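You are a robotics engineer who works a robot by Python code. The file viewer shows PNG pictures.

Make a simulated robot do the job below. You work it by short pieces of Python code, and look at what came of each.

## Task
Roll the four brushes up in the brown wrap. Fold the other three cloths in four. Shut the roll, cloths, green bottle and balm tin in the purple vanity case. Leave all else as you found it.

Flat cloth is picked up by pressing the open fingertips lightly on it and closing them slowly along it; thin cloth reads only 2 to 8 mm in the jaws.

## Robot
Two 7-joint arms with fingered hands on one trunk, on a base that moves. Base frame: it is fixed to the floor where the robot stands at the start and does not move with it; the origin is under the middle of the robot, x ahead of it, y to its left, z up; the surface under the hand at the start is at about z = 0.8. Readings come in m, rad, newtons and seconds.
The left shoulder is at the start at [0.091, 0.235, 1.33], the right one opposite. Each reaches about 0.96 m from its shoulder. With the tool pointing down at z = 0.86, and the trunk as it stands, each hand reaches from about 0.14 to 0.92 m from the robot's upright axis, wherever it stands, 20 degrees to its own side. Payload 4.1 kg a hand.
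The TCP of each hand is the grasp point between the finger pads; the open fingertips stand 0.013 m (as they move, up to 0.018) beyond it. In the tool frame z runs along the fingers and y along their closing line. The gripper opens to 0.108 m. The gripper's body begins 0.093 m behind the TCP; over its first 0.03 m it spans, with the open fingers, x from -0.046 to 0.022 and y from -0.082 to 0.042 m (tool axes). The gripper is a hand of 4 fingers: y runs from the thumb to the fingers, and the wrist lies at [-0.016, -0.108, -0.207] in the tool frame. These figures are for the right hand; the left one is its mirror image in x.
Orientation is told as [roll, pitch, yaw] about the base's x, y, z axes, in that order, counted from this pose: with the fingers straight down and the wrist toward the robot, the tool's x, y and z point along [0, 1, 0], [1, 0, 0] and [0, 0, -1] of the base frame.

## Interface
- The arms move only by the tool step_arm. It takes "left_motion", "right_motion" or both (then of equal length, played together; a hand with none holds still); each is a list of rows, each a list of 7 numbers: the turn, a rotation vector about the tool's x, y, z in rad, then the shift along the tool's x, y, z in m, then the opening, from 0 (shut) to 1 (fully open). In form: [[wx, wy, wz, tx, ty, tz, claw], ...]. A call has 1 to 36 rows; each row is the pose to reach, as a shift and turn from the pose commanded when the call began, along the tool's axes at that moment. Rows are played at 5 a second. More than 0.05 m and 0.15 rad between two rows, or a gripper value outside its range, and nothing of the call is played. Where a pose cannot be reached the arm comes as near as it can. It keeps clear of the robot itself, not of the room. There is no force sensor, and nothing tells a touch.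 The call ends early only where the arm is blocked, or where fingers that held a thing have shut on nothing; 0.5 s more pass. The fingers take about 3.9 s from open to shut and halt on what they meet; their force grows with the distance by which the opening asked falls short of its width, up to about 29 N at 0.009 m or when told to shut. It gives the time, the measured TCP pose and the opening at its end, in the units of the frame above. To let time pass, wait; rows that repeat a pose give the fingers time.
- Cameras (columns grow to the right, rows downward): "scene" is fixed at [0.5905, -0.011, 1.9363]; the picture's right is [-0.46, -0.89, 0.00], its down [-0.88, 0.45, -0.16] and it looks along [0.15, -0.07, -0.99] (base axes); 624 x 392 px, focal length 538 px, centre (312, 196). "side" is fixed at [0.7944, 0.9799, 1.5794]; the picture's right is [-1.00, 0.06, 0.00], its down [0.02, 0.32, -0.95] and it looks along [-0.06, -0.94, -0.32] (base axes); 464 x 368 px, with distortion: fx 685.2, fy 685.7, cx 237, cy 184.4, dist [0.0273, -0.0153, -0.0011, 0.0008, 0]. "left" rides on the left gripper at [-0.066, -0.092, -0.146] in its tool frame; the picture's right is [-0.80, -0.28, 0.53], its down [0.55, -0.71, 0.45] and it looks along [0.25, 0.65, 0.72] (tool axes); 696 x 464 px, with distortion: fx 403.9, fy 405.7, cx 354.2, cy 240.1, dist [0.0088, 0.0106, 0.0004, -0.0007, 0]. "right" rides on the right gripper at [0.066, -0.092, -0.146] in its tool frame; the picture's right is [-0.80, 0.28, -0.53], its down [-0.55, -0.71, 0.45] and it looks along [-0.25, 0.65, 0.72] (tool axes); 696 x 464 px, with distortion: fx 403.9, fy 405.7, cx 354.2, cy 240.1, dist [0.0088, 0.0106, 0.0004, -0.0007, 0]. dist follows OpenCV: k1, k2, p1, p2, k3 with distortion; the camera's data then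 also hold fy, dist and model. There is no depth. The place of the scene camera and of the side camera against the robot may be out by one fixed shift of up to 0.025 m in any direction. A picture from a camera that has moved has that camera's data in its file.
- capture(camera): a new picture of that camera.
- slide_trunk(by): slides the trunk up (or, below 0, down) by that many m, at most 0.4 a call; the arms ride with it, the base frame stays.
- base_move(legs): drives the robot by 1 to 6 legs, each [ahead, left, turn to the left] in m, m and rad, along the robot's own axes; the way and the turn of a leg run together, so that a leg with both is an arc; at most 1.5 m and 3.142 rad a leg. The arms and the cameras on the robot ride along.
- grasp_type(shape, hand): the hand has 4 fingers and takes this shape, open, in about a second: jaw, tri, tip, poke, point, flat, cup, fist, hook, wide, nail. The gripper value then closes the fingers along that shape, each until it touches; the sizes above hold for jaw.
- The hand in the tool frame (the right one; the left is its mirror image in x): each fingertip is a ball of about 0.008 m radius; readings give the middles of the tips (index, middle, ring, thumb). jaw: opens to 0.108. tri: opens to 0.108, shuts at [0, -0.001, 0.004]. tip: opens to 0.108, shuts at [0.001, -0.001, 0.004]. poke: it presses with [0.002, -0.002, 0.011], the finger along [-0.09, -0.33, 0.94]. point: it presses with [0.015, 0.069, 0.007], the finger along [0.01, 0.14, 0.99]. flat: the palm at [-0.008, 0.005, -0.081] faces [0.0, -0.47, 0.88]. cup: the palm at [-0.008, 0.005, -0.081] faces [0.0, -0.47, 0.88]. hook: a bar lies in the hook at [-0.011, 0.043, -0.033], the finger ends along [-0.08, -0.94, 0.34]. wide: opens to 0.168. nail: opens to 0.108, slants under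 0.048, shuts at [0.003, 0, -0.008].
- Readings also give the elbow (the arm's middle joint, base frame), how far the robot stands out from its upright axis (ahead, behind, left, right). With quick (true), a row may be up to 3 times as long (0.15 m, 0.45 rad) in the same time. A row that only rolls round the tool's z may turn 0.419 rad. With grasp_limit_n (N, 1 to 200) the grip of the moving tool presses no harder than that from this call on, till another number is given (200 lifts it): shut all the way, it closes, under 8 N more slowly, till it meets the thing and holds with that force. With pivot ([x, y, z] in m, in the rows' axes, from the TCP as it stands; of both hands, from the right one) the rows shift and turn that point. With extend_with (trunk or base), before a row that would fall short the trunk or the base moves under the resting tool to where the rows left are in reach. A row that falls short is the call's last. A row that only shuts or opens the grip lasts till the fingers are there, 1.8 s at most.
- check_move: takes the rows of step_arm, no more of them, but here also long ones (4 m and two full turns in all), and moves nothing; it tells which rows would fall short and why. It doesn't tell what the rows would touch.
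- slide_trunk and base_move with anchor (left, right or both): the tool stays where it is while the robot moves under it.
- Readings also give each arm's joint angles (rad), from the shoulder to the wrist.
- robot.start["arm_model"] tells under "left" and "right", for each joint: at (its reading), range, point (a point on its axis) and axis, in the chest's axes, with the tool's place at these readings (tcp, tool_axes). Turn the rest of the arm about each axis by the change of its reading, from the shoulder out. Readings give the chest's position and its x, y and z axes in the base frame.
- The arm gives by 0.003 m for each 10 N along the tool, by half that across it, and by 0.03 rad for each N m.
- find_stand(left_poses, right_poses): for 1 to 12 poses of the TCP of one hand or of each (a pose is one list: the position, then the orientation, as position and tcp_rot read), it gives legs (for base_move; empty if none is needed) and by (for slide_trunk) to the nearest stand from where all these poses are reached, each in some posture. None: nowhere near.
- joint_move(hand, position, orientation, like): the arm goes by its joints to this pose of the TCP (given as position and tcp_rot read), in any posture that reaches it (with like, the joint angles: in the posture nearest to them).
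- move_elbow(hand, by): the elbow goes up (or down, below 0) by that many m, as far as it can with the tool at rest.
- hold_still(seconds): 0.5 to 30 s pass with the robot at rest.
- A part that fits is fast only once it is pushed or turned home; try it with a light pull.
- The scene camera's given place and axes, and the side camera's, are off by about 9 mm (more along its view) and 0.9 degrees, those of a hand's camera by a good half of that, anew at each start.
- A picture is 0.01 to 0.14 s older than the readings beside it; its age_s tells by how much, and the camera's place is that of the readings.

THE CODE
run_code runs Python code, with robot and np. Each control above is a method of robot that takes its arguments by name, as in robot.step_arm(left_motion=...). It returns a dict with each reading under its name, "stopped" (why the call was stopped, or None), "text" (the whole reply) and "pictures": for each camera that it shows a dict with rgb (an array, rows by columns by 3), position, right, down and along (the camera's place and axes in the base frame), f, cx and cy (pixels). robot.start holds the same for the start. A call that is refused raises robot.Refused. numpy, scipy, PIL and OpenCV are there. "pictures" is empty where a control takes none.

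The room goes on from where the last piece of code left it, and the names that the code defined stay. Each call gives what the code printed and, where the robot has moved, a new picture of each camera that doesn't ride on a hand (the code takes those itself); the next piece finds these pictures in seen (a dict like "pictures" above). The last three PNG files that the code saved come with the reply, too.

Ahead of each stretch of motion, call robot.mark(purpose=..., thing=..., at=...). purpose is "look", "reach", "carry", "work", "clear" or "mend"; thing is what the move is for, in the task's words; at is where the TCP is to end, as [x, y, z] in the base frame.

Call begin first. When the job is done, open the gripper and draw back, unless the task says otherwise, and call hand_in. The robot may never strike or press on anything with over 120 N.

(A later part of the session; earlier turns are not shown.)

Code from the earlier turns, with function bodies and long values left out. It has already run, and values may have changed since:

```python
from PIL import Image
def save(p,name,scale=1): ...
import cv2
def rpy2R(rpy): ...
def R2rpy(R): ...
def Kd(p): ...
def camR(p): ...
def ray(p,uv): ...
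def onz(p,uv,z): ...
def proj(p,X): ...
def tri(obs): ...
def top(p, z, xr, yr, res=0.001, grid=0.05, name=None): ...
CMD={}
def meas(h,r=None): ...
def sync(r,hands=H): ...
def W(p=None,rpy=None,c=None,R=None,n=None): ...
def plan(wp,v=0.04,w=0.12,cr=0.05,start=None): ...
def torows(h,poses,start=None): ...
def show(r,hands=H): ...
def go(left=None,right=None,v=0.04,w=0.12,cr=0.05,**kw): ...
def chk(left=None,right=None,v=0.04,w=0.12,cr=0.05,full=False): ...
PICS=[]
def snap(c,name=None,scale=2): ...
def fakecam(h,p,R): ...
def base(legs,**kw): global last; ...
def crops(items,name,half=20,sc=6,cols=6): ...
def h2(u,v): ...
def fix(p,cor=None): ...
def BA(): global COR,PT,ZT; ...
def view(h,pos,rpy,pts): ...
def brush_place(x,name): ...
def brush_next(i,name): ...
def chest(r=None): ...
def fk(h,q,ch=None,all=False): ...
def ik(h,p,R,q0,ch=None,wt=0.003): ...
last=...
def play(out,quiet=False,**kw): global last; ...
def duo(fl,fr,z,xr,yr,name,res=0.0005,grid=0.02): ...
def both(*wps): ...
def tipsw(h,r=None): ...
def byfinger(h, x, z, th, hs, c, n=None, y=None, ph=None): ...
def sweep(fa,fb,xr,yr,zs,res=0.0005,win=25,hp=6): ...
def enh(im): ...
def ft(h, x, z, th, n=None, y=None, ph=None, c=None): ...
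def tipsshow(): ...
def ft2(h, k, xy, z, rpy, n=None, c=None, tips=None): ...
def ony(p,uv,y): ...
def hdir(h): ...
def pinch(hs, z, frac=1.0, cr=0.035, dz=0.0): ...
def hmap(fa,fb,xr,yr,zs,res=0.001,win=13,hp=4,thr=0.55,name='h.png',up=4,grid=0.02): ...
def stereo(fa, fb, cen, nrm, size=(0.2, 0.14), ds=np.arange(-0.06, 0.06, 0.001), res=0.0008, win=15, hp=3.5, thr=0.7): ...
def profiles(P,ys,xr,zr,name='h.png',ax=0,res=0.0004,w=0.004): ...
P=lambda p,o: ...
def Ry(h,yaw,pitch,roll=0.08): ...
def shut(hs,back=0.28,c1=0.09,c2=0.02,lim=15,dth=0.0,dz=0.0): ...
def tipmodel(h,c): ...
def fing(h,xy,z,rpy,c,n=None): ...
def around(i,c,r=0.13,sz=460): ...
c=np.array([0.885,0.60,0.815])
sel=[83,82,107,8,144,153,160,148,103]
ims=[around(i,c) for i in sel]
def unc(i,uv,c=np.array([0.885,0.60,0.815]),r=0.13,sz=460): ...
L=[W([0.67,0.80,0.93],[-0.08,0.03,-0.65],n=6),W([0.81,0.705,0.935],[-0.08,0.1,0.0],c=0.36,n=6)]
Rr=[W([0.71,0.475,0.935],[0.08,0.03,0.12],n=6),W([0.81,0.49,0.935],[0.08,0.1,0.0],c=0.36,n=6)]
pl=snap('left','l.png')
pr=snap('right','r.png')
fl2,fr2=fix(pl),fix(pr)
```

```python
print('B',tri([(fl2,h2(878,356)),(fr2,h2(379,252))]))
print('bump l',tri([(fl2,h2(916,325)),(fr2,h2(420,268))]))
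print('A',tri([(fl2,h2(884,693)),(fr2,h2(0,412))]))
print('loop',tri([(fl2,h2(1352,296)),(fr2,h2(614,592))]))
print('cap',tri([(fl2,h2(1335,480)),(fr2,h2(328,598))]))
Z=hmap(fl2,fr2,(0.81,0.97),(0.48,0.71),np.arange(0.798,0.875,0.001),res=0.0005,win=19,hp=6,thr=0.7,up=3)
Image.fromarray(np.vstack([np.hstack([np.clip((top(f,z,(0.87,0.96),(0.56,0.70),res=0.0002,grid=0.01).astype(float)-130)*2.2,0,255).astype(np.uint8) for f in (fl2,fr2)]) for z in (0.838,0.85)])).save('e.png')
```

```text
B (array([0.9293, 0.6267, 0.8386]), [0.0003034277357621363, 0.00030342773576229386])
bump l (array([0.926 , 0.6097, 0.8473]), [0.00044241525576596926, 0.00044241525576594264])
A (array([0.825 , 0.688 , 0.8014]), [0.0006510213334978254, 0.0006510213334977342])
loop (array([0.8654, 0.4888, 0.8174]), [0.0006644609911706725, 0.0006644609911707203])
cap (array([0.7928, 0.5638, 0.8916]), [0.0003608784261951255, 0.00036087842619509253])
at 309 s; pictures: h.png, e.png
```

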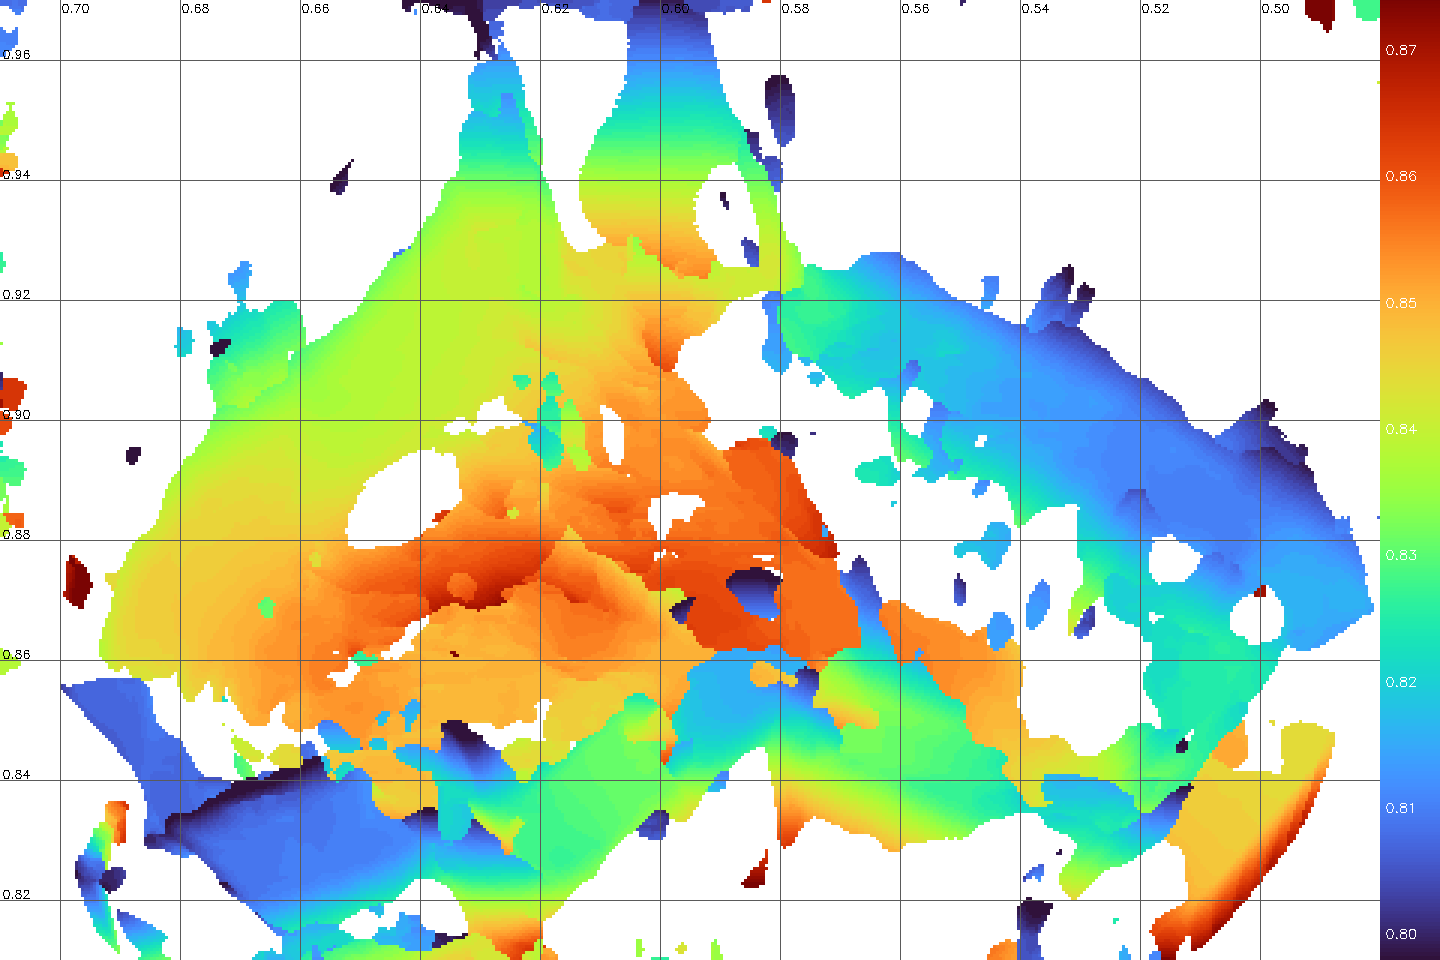

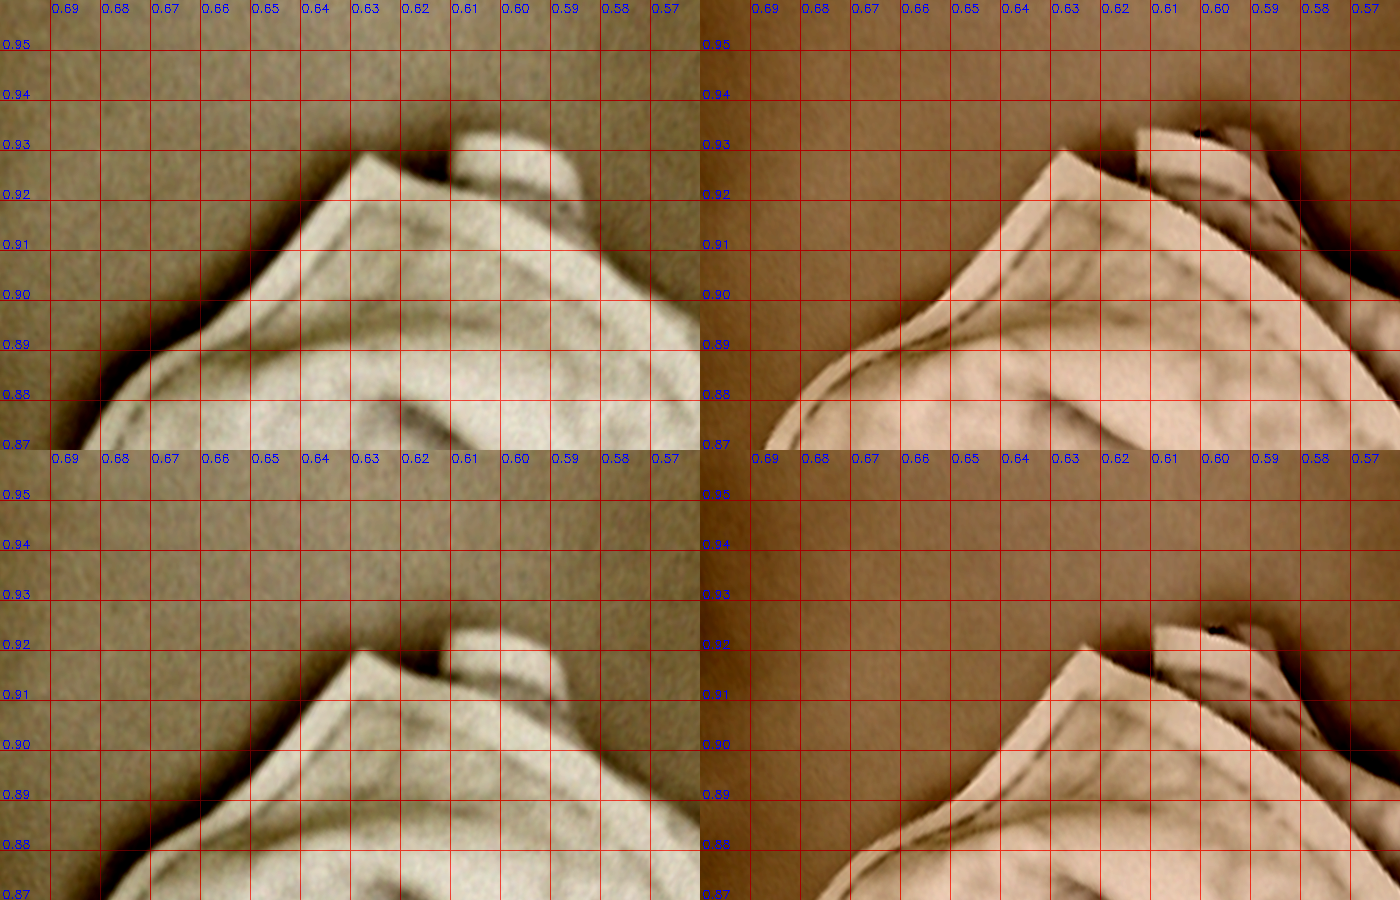

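```python
B=np.array([0.9293,0.6267]); e=np.array([-0.72,0.69]); d=np.array([0.69,0.72])
yaw=0.80; th=0.42; c=0.40
R_=rpy2R([0.06,th,yaw]); t=tipmodel('right',c)@R_.T
thumb=np.r_[B+0.031*e-0.026*d,0.8480]
pB=thumb-t[3]; print(pB,(pB+t).round(4))
Rr=[W([0.85,0.565,0.935],[0.07,0.25,0.4],n=4),W(pB+[0,0,0.045],R=R_,c=c,n=4)]
L=[W([0.80,0.80,0.935],[-0.08,-0.05,-0.5],n=4),W([0.79,0.87,0.92],[-0.08,-0.2,-0.95],n=4)]
r=chk(left=L+[W()],right=Rr+[W(pB)])
if 'every row' in r['text']:
    robot.mark(purpose='reach',thing='white cloth',at=pB.round(3).tolist())
    go(left=L,right=Rr,quiet=True); tipsshow()
    pl=snap('left','l.png'); pr=snap('right','r.png')
```

```text
[0.9073 0.6511 0.8388] [[0.9185 0.6758 0.8234]
 [0.9316 0.6625 0.8225]
 [0.9454 0.6506 0.8248]
 [0.889  0.6294 0.848 ]]
12 rows: every row is in reach
left fingertips at the last pose, as now bent (base frame): [[0.798, 0.844, 0.923], [0.813, 0.855, 0.921], [0.828, 0.866, 0.924], [0.775, 0.894, 0.912]]
right fingertips at the last pose, as now bent (base frame): [[0.917, 0.675, 0.825], [0.93, 0.662, 0.824], [0.944, 0.651, 0.826], [0.89, 0.632, 0.848]]
left [[0.798, 0.8445, 0.9214], [0.8134, 0.855, 0.9203], [0.8278, 0.8667, 0.9228], [0.7757, 0.8942, 0.9108]] dz 0.0001
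right [[0.9186, 0.6782, 0.8696], [0.9323, 0.6633, 0.8678], [0.9455, 0.6527, 0.8692], [0.8892, 0.632, 0.8932]] dz 0.0002
pic 170 left
pic 171 right
at 313 s; pictures: scene, side, l.png, r.png
```

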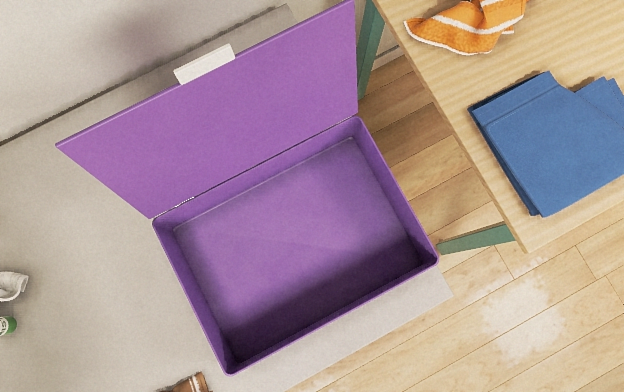

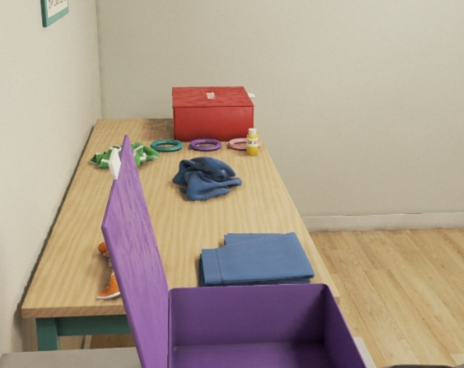

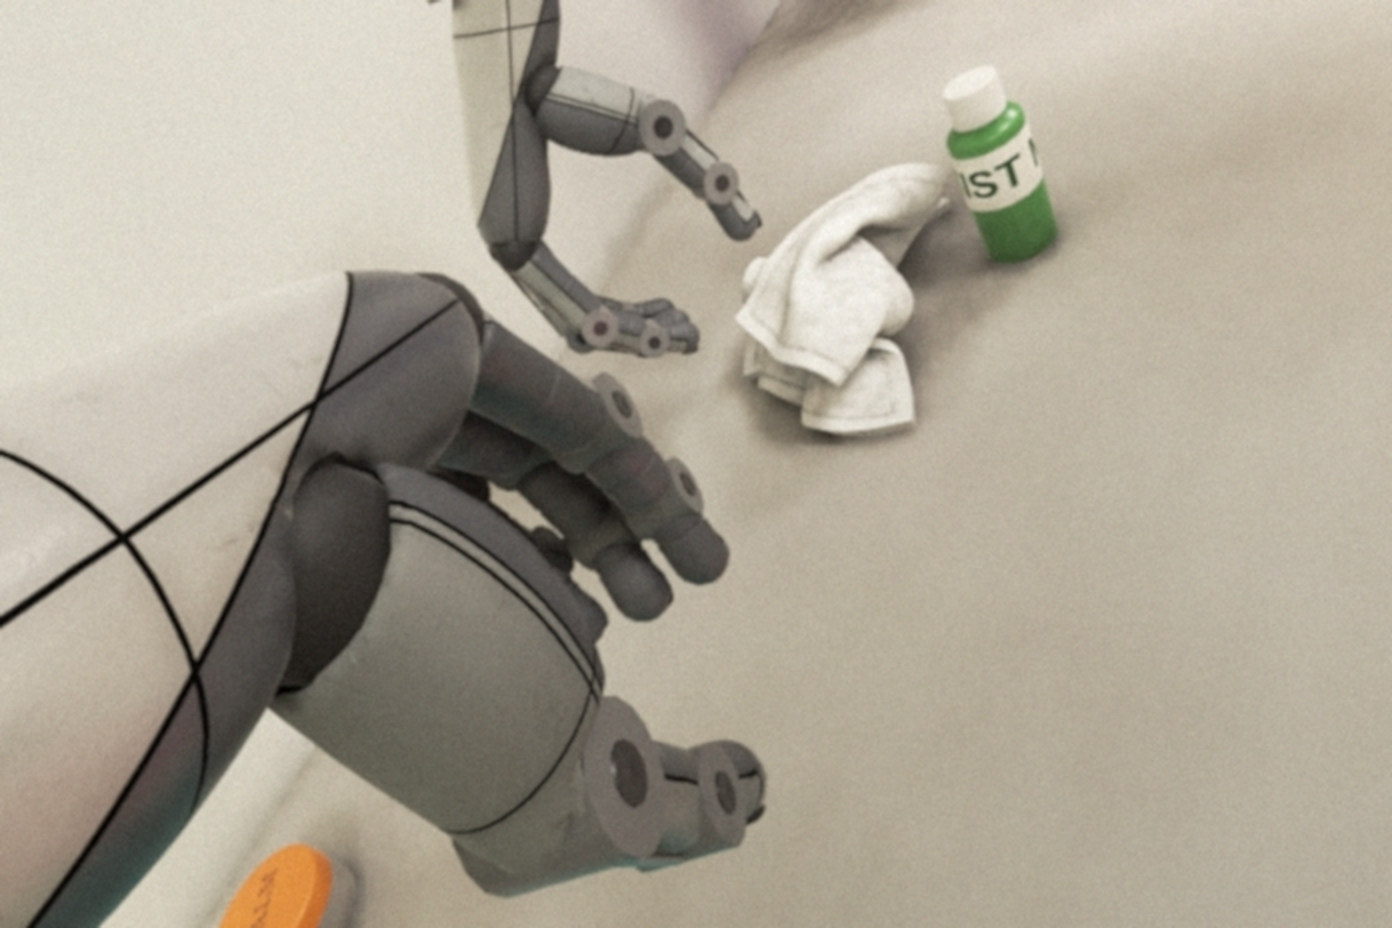

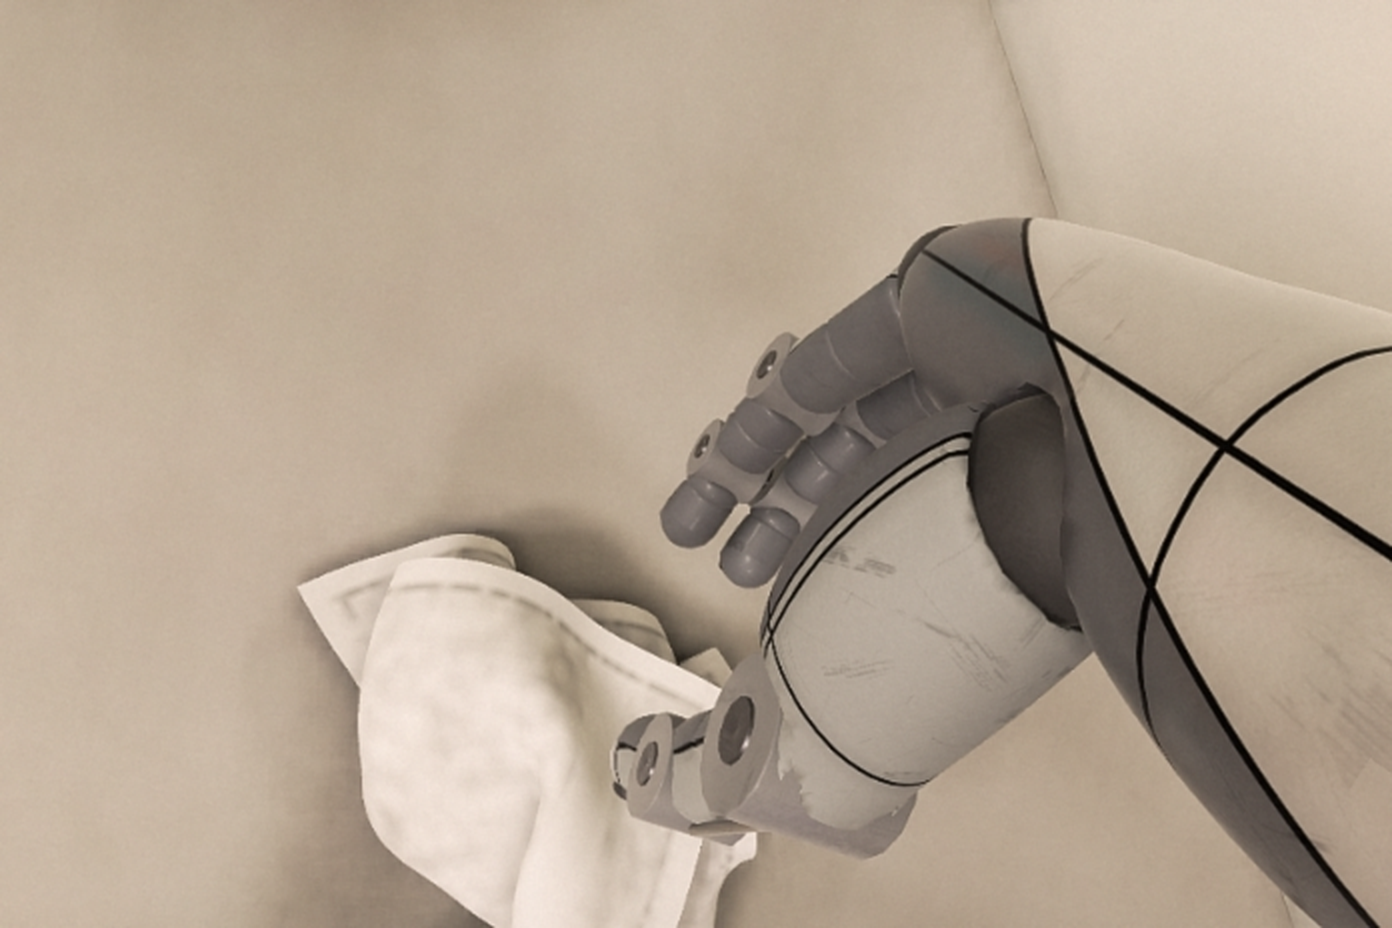

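```python
fl2,fr2=fix(pl),fix(pr)
Image.fromarray(np.clip((pl['rgb'][110:230,350:480].astype(float)-70)*1.6,0,255).astype(np.uint8)).resize((1040,960),Image.BICUBIC).save('l.png')
print('mid fold',tri([(fl2,h2(757,387)),(fr2,h2(645,607))]))
print('low corner',tri([(fl2,h2(743,372)),(fr2,h2(716,648))]))
print('A fold',tri([(fl2,h2(801,422)),(fr2,h2(505,545))]))
```

```text
mid fold (array([0.9172, 0.6559, 0.812 ]), [0.0012005686496327412, 0.001200568649632678])
low corner (array([0.9374, 0.6363, 0.8079]), [0.0008275021017011687, 0.0008275021017009054])
A fold (array([0.8805, 0.6851, 0.81  ]), [0.000974472675382751, 0.0009744726753822624])
at 313 s; pictures: l.png
```

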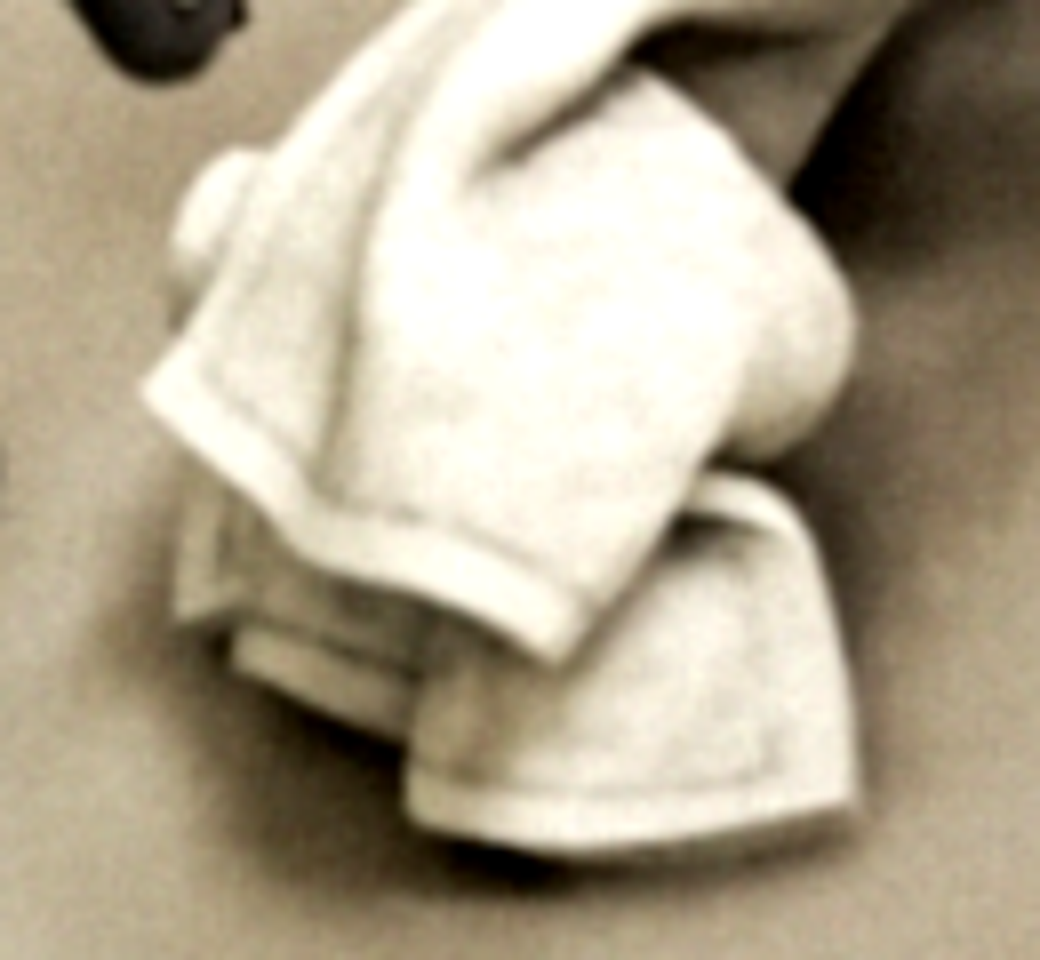

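```python
p0=pB+[0,-0.001,0.002]
go(right=[W(p0,n=4)],quiet=True); tipsshow()
q=p0-np.r_[d,0]*0.008+[0,0,0.001]; q2=p0-R_[:,1]*0.054*0.32
go(right=[W(q,c=0.24),W(q2,c=0.07),W(q2,c=0.0,n=3)],cr=0.04,quiet=True,grasp_limit_n=15); tipsshow(); print(last['right_width'])
pl=snap('left','l.png'); pr=snap('right','r.png')
```

```text
left [[0.7978, 0.8442, 0.9214], [0.8133, 0.8546, 0.9203], [0.8276, 0.8663, 0.9228], [0.7757, 0.894, 0.9108]] dz 0.0001
right [[0.9179, 0.6751, 0.8272], [0.9316, 0.6602, 0.8254], [0.9448, 0.6496, 0.8268], [0.8885, 0.6289, 0.8508]] dz 0.0008
left [[0.7979, 0.8444, 0.9213], [0.8134, 0.8548, 0.9202], [0.8277, 0.8665, 0.9227], [0.7758, 0.8942, 0.9107]] dz 0.0
right [[0.8882, 0.6482, 0.8435], [0.9005, 0.6328, 0.8436], [0.915, 0.6205, 0.8464], [0.8907, 0.6379, 0.8464]] dz 0.0006
0.0
pic 172 left
pic 173 right
at 318 s; pictures: scene, side, l.png, r.png
```

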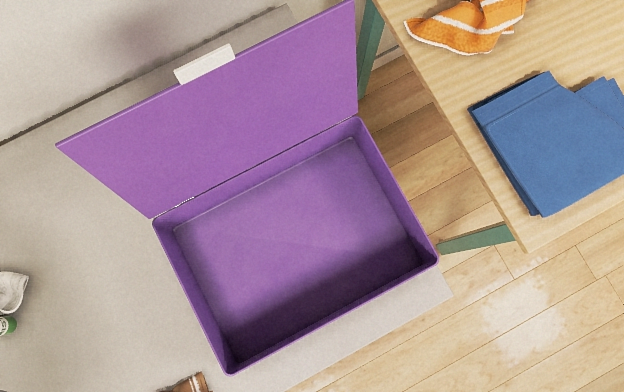

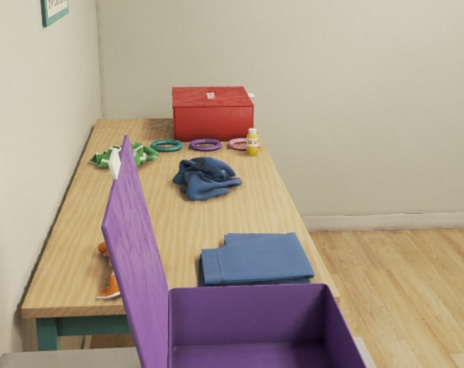

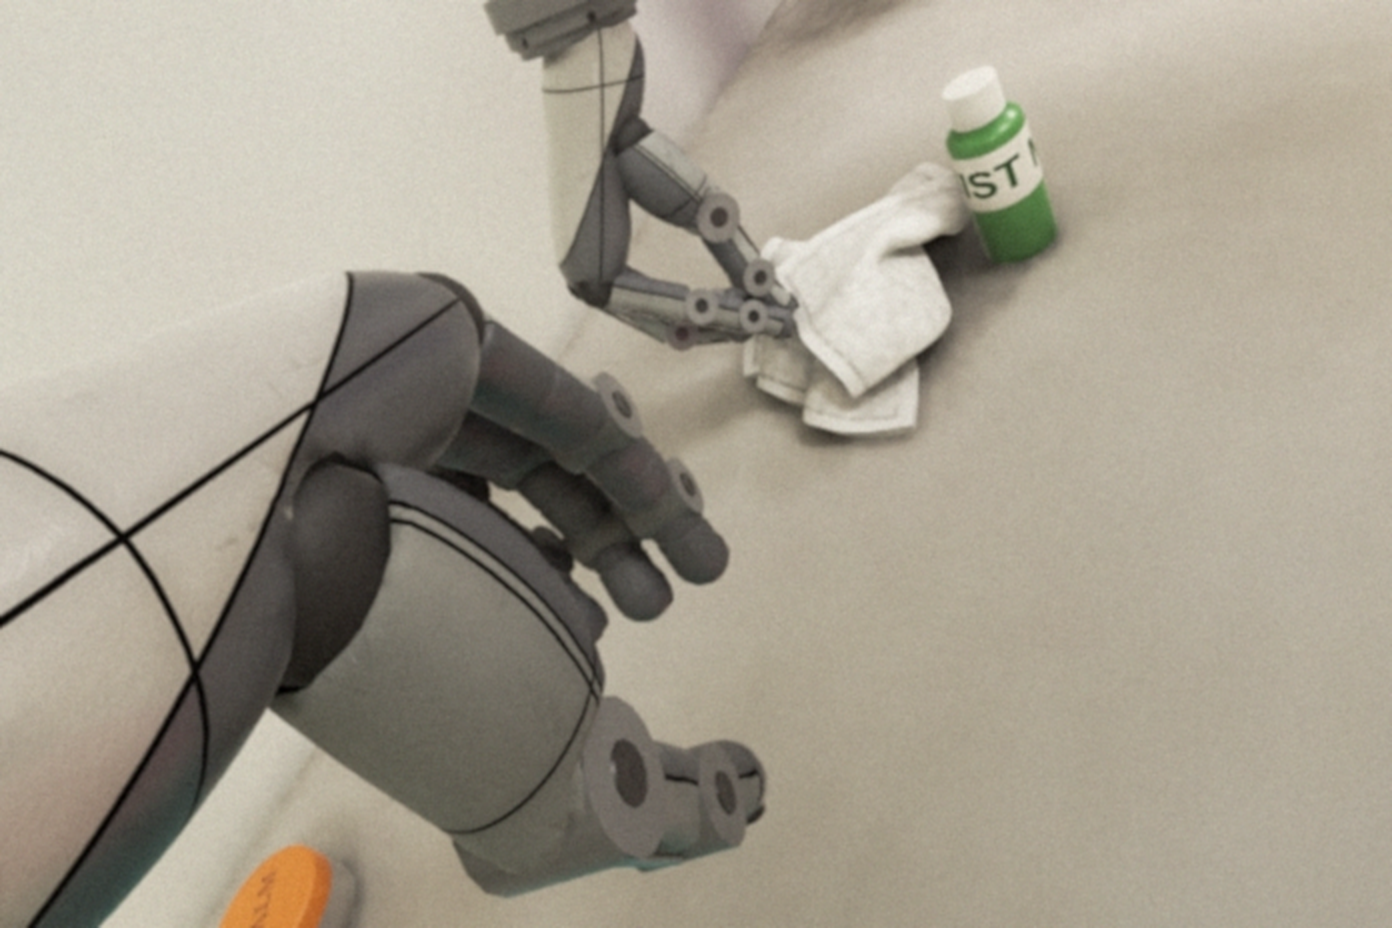

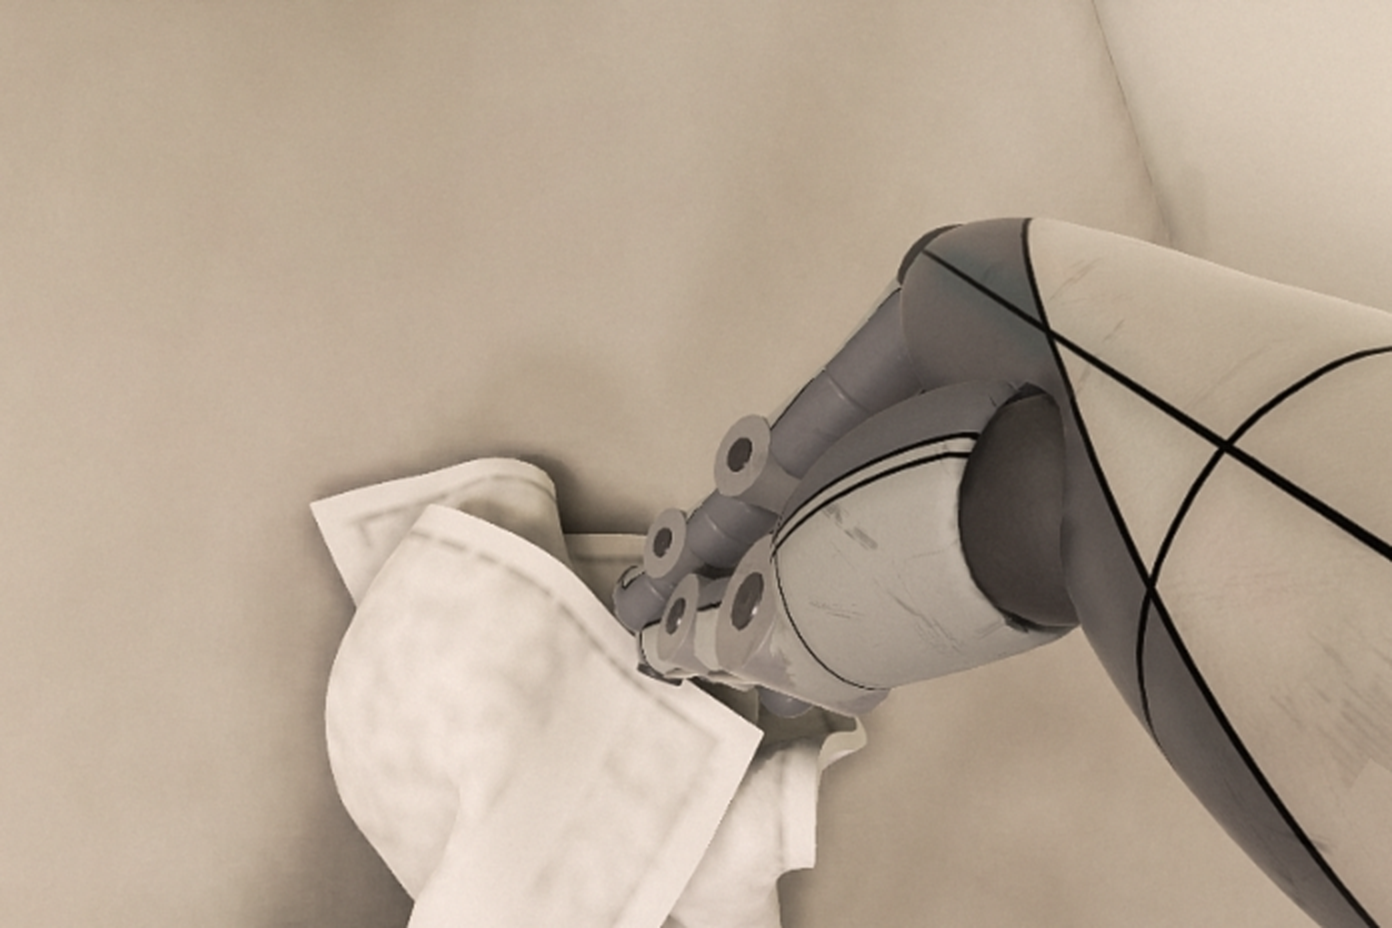

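```python
fl2,fr2=fix(pl),fix(pr)
print('B',tri([(fl2,h2(777,272)),(fr2,h2(763,733))]))
print('topfold',tri([(fl2,h2(856,397)),(fr2,h2(430,505))]))
def byf(h,k,pos,rpy,c,n=None):
    R=rpy2R(rpy); return W(np.array(pos)-R@tipmodel(h,c)[k],R=R,c=c,n=n)
o=[0.06,0.52,0.80]
Rr=[byf('right',1,(0.914,0.646,0.839),[0.06,0.45,0.8],0.2),byf('right',1,(0.918,0.650,0.828),o,0.62)]
for q in Rr: print((q['p']+tipmodel('right',q['c'])@q['R'].T).round(3).tolist())
r=chk(right=Rr)
robot.mark(purpose='mend',thing='white cloth',at=Rr[-1]['p'].round(3).tolist())
go(right=Rr,quiet=True); tipsshow()
pl=snap('left','l.png'); pr=snap('right','r.png')
```

```text
B (array([0.9028, 0.6116, 0.8499]), [0.0016556570870787516, 0.0016556570870785328])
topfold (array([0.8479, 0.6824, 0.8185]), [0.00011280230466152644, 0.00011280230466178477])
[[0.901, 0.659, 0.84], [0.914, 0.646, 0.839], [0.928, 0.634, 0.841], [0.884, 0.628, 0.857]]
[[0.905, 0.663, 0.829], [0.918, 0.65, 0.828], [0.932, 0.638, 0.83], [0.864, 0.603, 0.87]]
14 rows: every row is in reach
right fingertips at the last pose, as now bent (base frame): [[0.88, 0.642, 0.848], [0.893, 0.626, 0.849], [0.907, 0.615, 0.851], [0.883, 0.632, 0.851]]
left [[0.798, 0.8445, 0.9211], [0.8135, 0.8549, 0.92], [0.8278, 0.8666, 0.9225], [0.7759, 0.8943, 0.9105]] dz -0.0002
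right [[0.9022, 0.6617, 0.8318], [0.9149, 0.6482, 0.8308], [0.9295, 0.636, 0.8325], [0.8662, 0.6063, 0.8689]] dz 0.0007
pic 174 left
pic 175 right
at 322 s; pictures: scene, side, l.png, r.png
```

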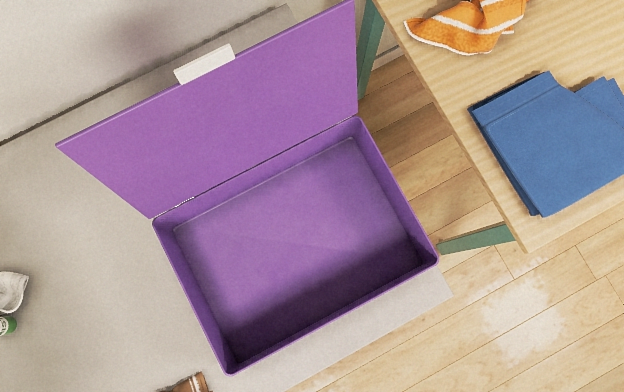

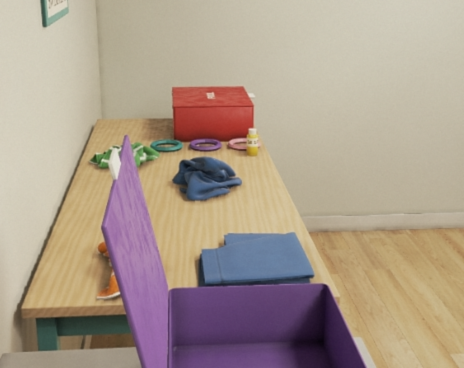

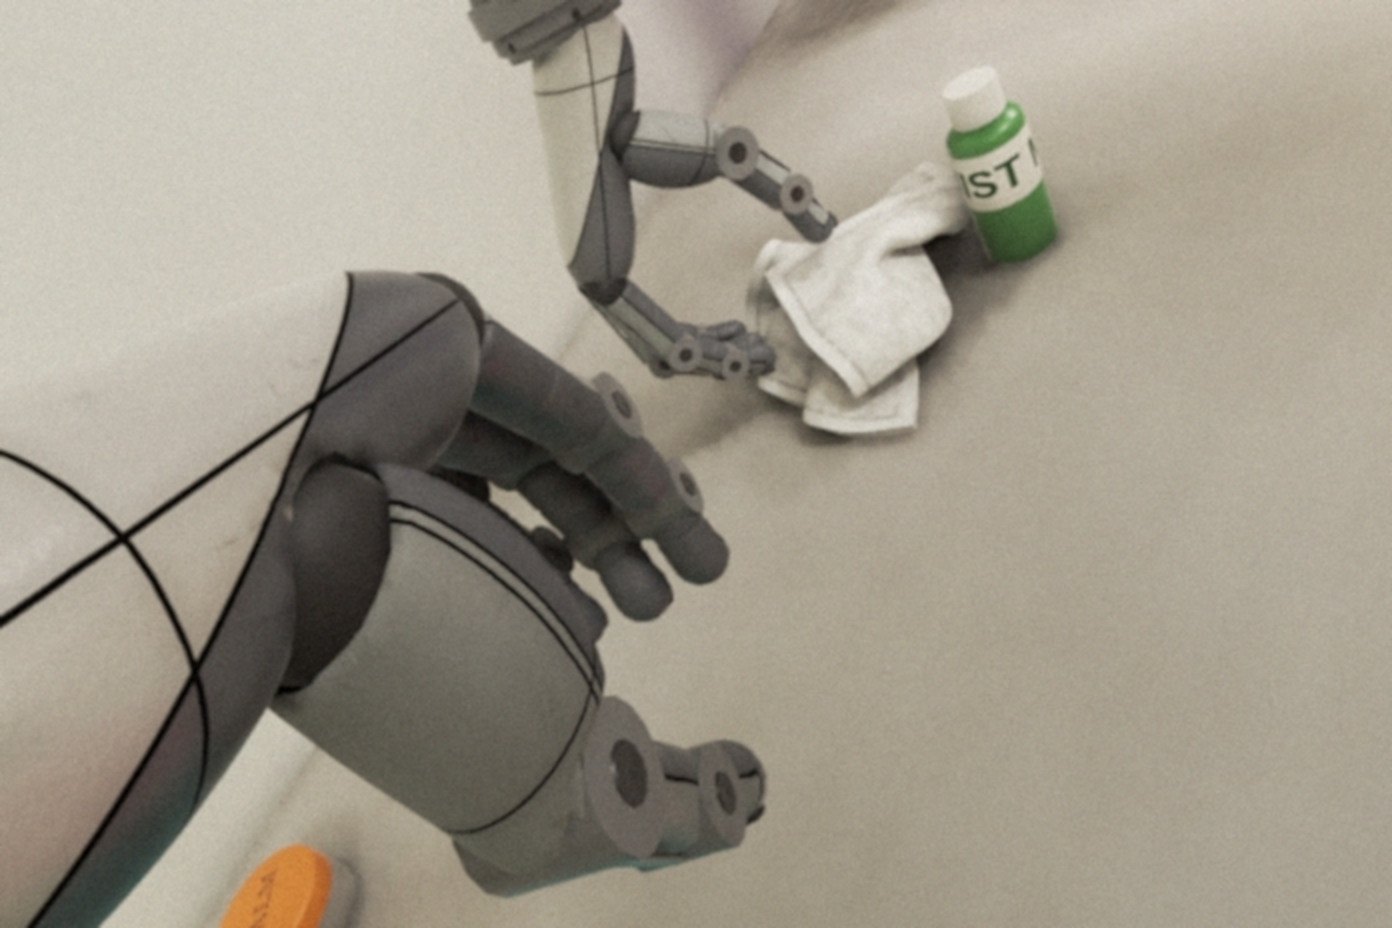

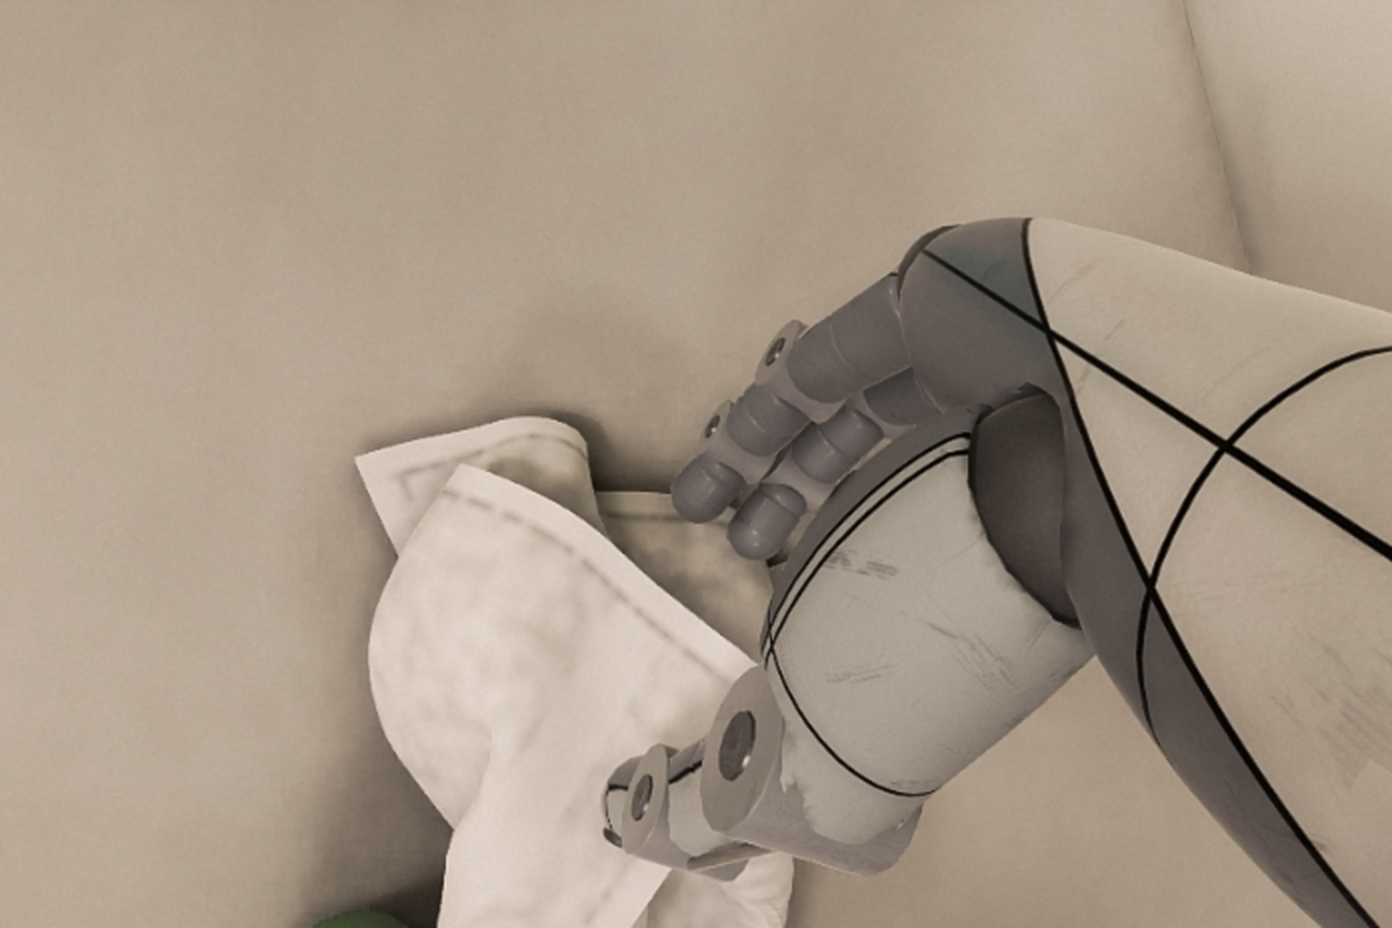

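```python
print(CMD)
tipsshow()
```

```text
{'left': (array([0.79, 0.87, 0.92]), array([[ 0.82  ,  0.5701,  0.0502],
       [ 0.5669, -0.7972, -0.2076],
       [-0.0783,  0.1987, -0.9769]]), 0.36), 'right': (array([0.8877, 0.6324, 0.8526]), array([[-0.6953,  0.6046, -0.3886],
       [ 0.7168,  0.6225, -0.314 ],
       [ 0.052 , -0.4969, -0.8663]]), 0.62)}
left [[0.798, 0.8445, 0.9211], [0.8135, 0.8549, 0.92], [0.8278, 0.8666, 0.9225], [0.7759, 0.8943, 0.9105]] dz -0.0002
right [[0.9022, 0.6617, 0.8318], [0.9149, 0.6482, 0.8308], [0.9295, 0.636, 0.8325], [0.8662, 0.6063, 0.8689]] dz 0.0007
at 322 s; pictures: none, as the robot has not moved
```

```python
pl=snap('left','l.png'); pr=snap('right','r.png'); ps=snap('side','s.png')
```

```text
pic 176 left
pic 177 right
pic 178 side
at 322 s; pictures: l.png, r.png, s.png
```

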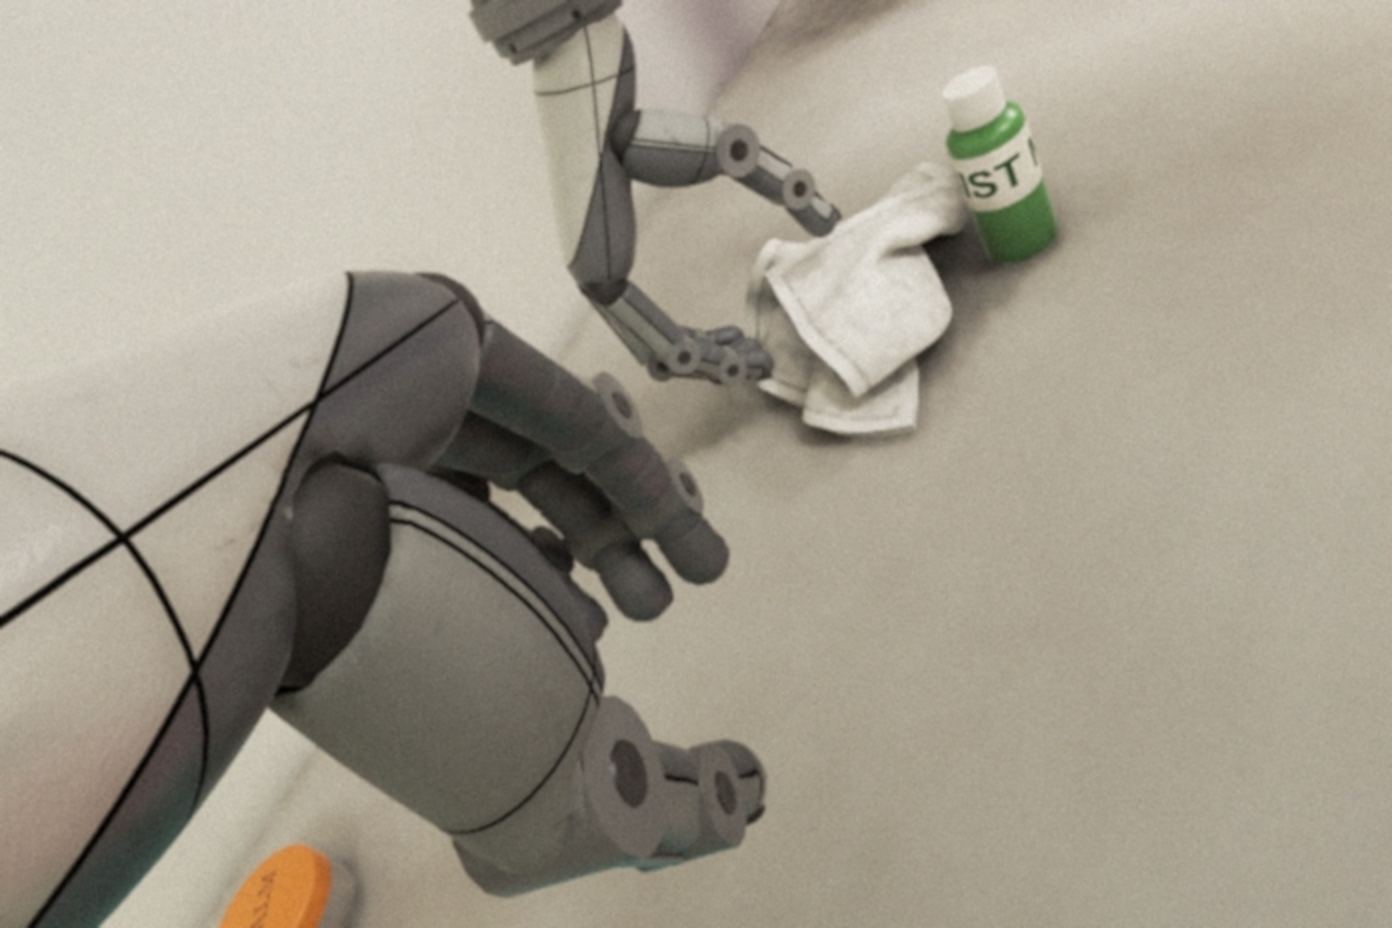

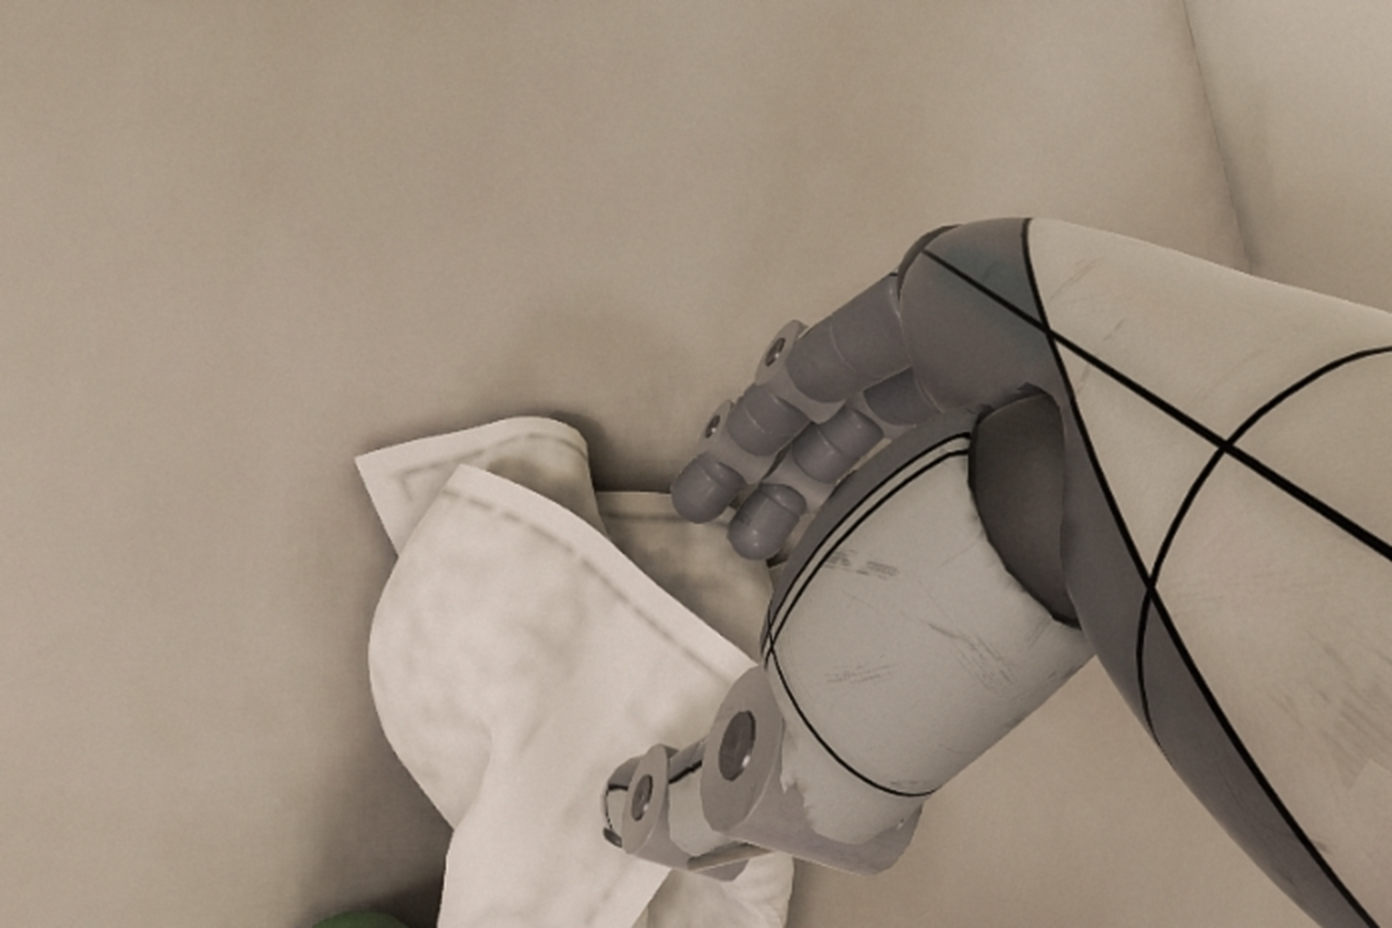

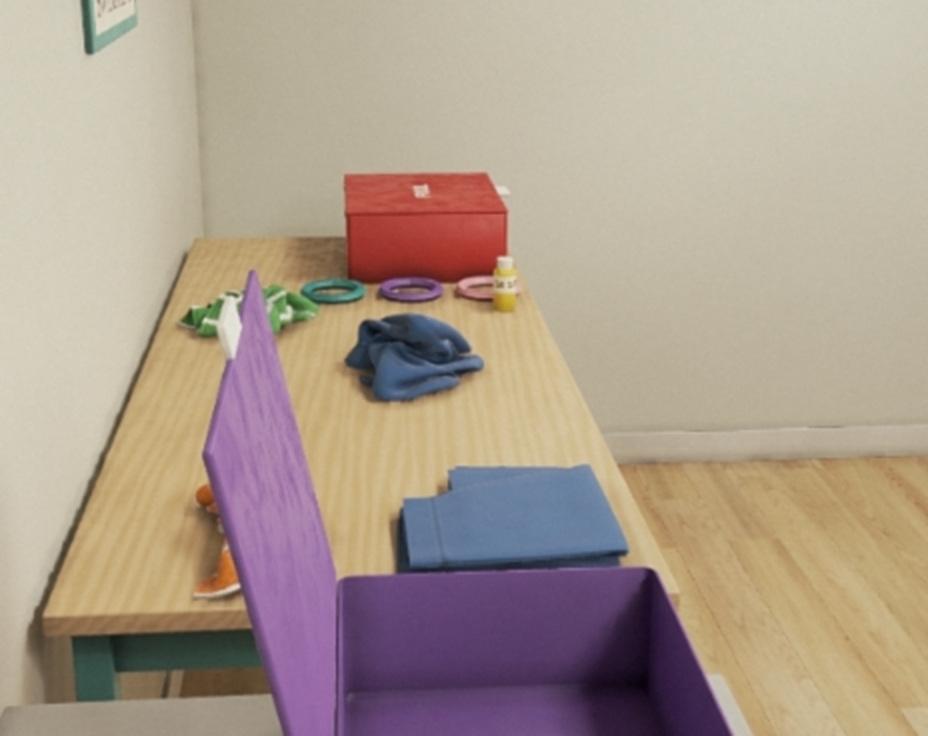

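```python
fl=fix(pl); fr=fix(pr)
print(tri([(fl,h2(855,395)),(fr,h2(463,464))]))
print(tri([(fl,h2(915,428)),(fr,h2(356,458))]))
# hem polyline in both
hl=[(855,395),(835,372),(812,350),(795,322),(780,298),(767,277)]
hr=np.array([(463,464),(500,476),(540,495),(580,522),(620,552),(660,585),(700,620),(755,660)],float)
t=np.linspace(0,len(hr)-1,300); hrr=np.c_[np.interp(t,range(len(hr)),hr[:,0]),np.interp(t,range(len(hr)),hr[:,1])]
for uv in hl:
    best=min(((tri([(fl,h2(*uv)),(fr,h2(*q))])) for q in hrr),key=lambda r:sum(r[1]))
    print(uv,np.round(best[0],4),np.round(best[1],4))
Z=hmap(fl,fr,(0.80,0.98),(0.50,0.72),np.arange(0.80,0.88,0.001))
```

```text
(array([0.8474, 0.6823, 0.8198]), [0.00039297556754613715, 0.0003929755675462698])
(array([0.8222, 0.691 , 0.8027]), [0.0004421342228878813, 0.0004421342228878315])
(855, 395) [0.8486 0.6813 0.8187] [0. 0.]
(835, 372) [0.8558 0.6757 0.8297] [0. 0.]
(812, 350) [0.8739 0.6575 0.8306] [0. 0.]
(795, 322) [0.8878 0.6385 0.8355] [0. 0.]
(780, 298) [0.9002 0.6221 0.8408] [0. 0.]
(767, 277) [0.8991 0.6227 0.8556] [0.0007 0.0007]
at 322 s; pictures: h.png
```

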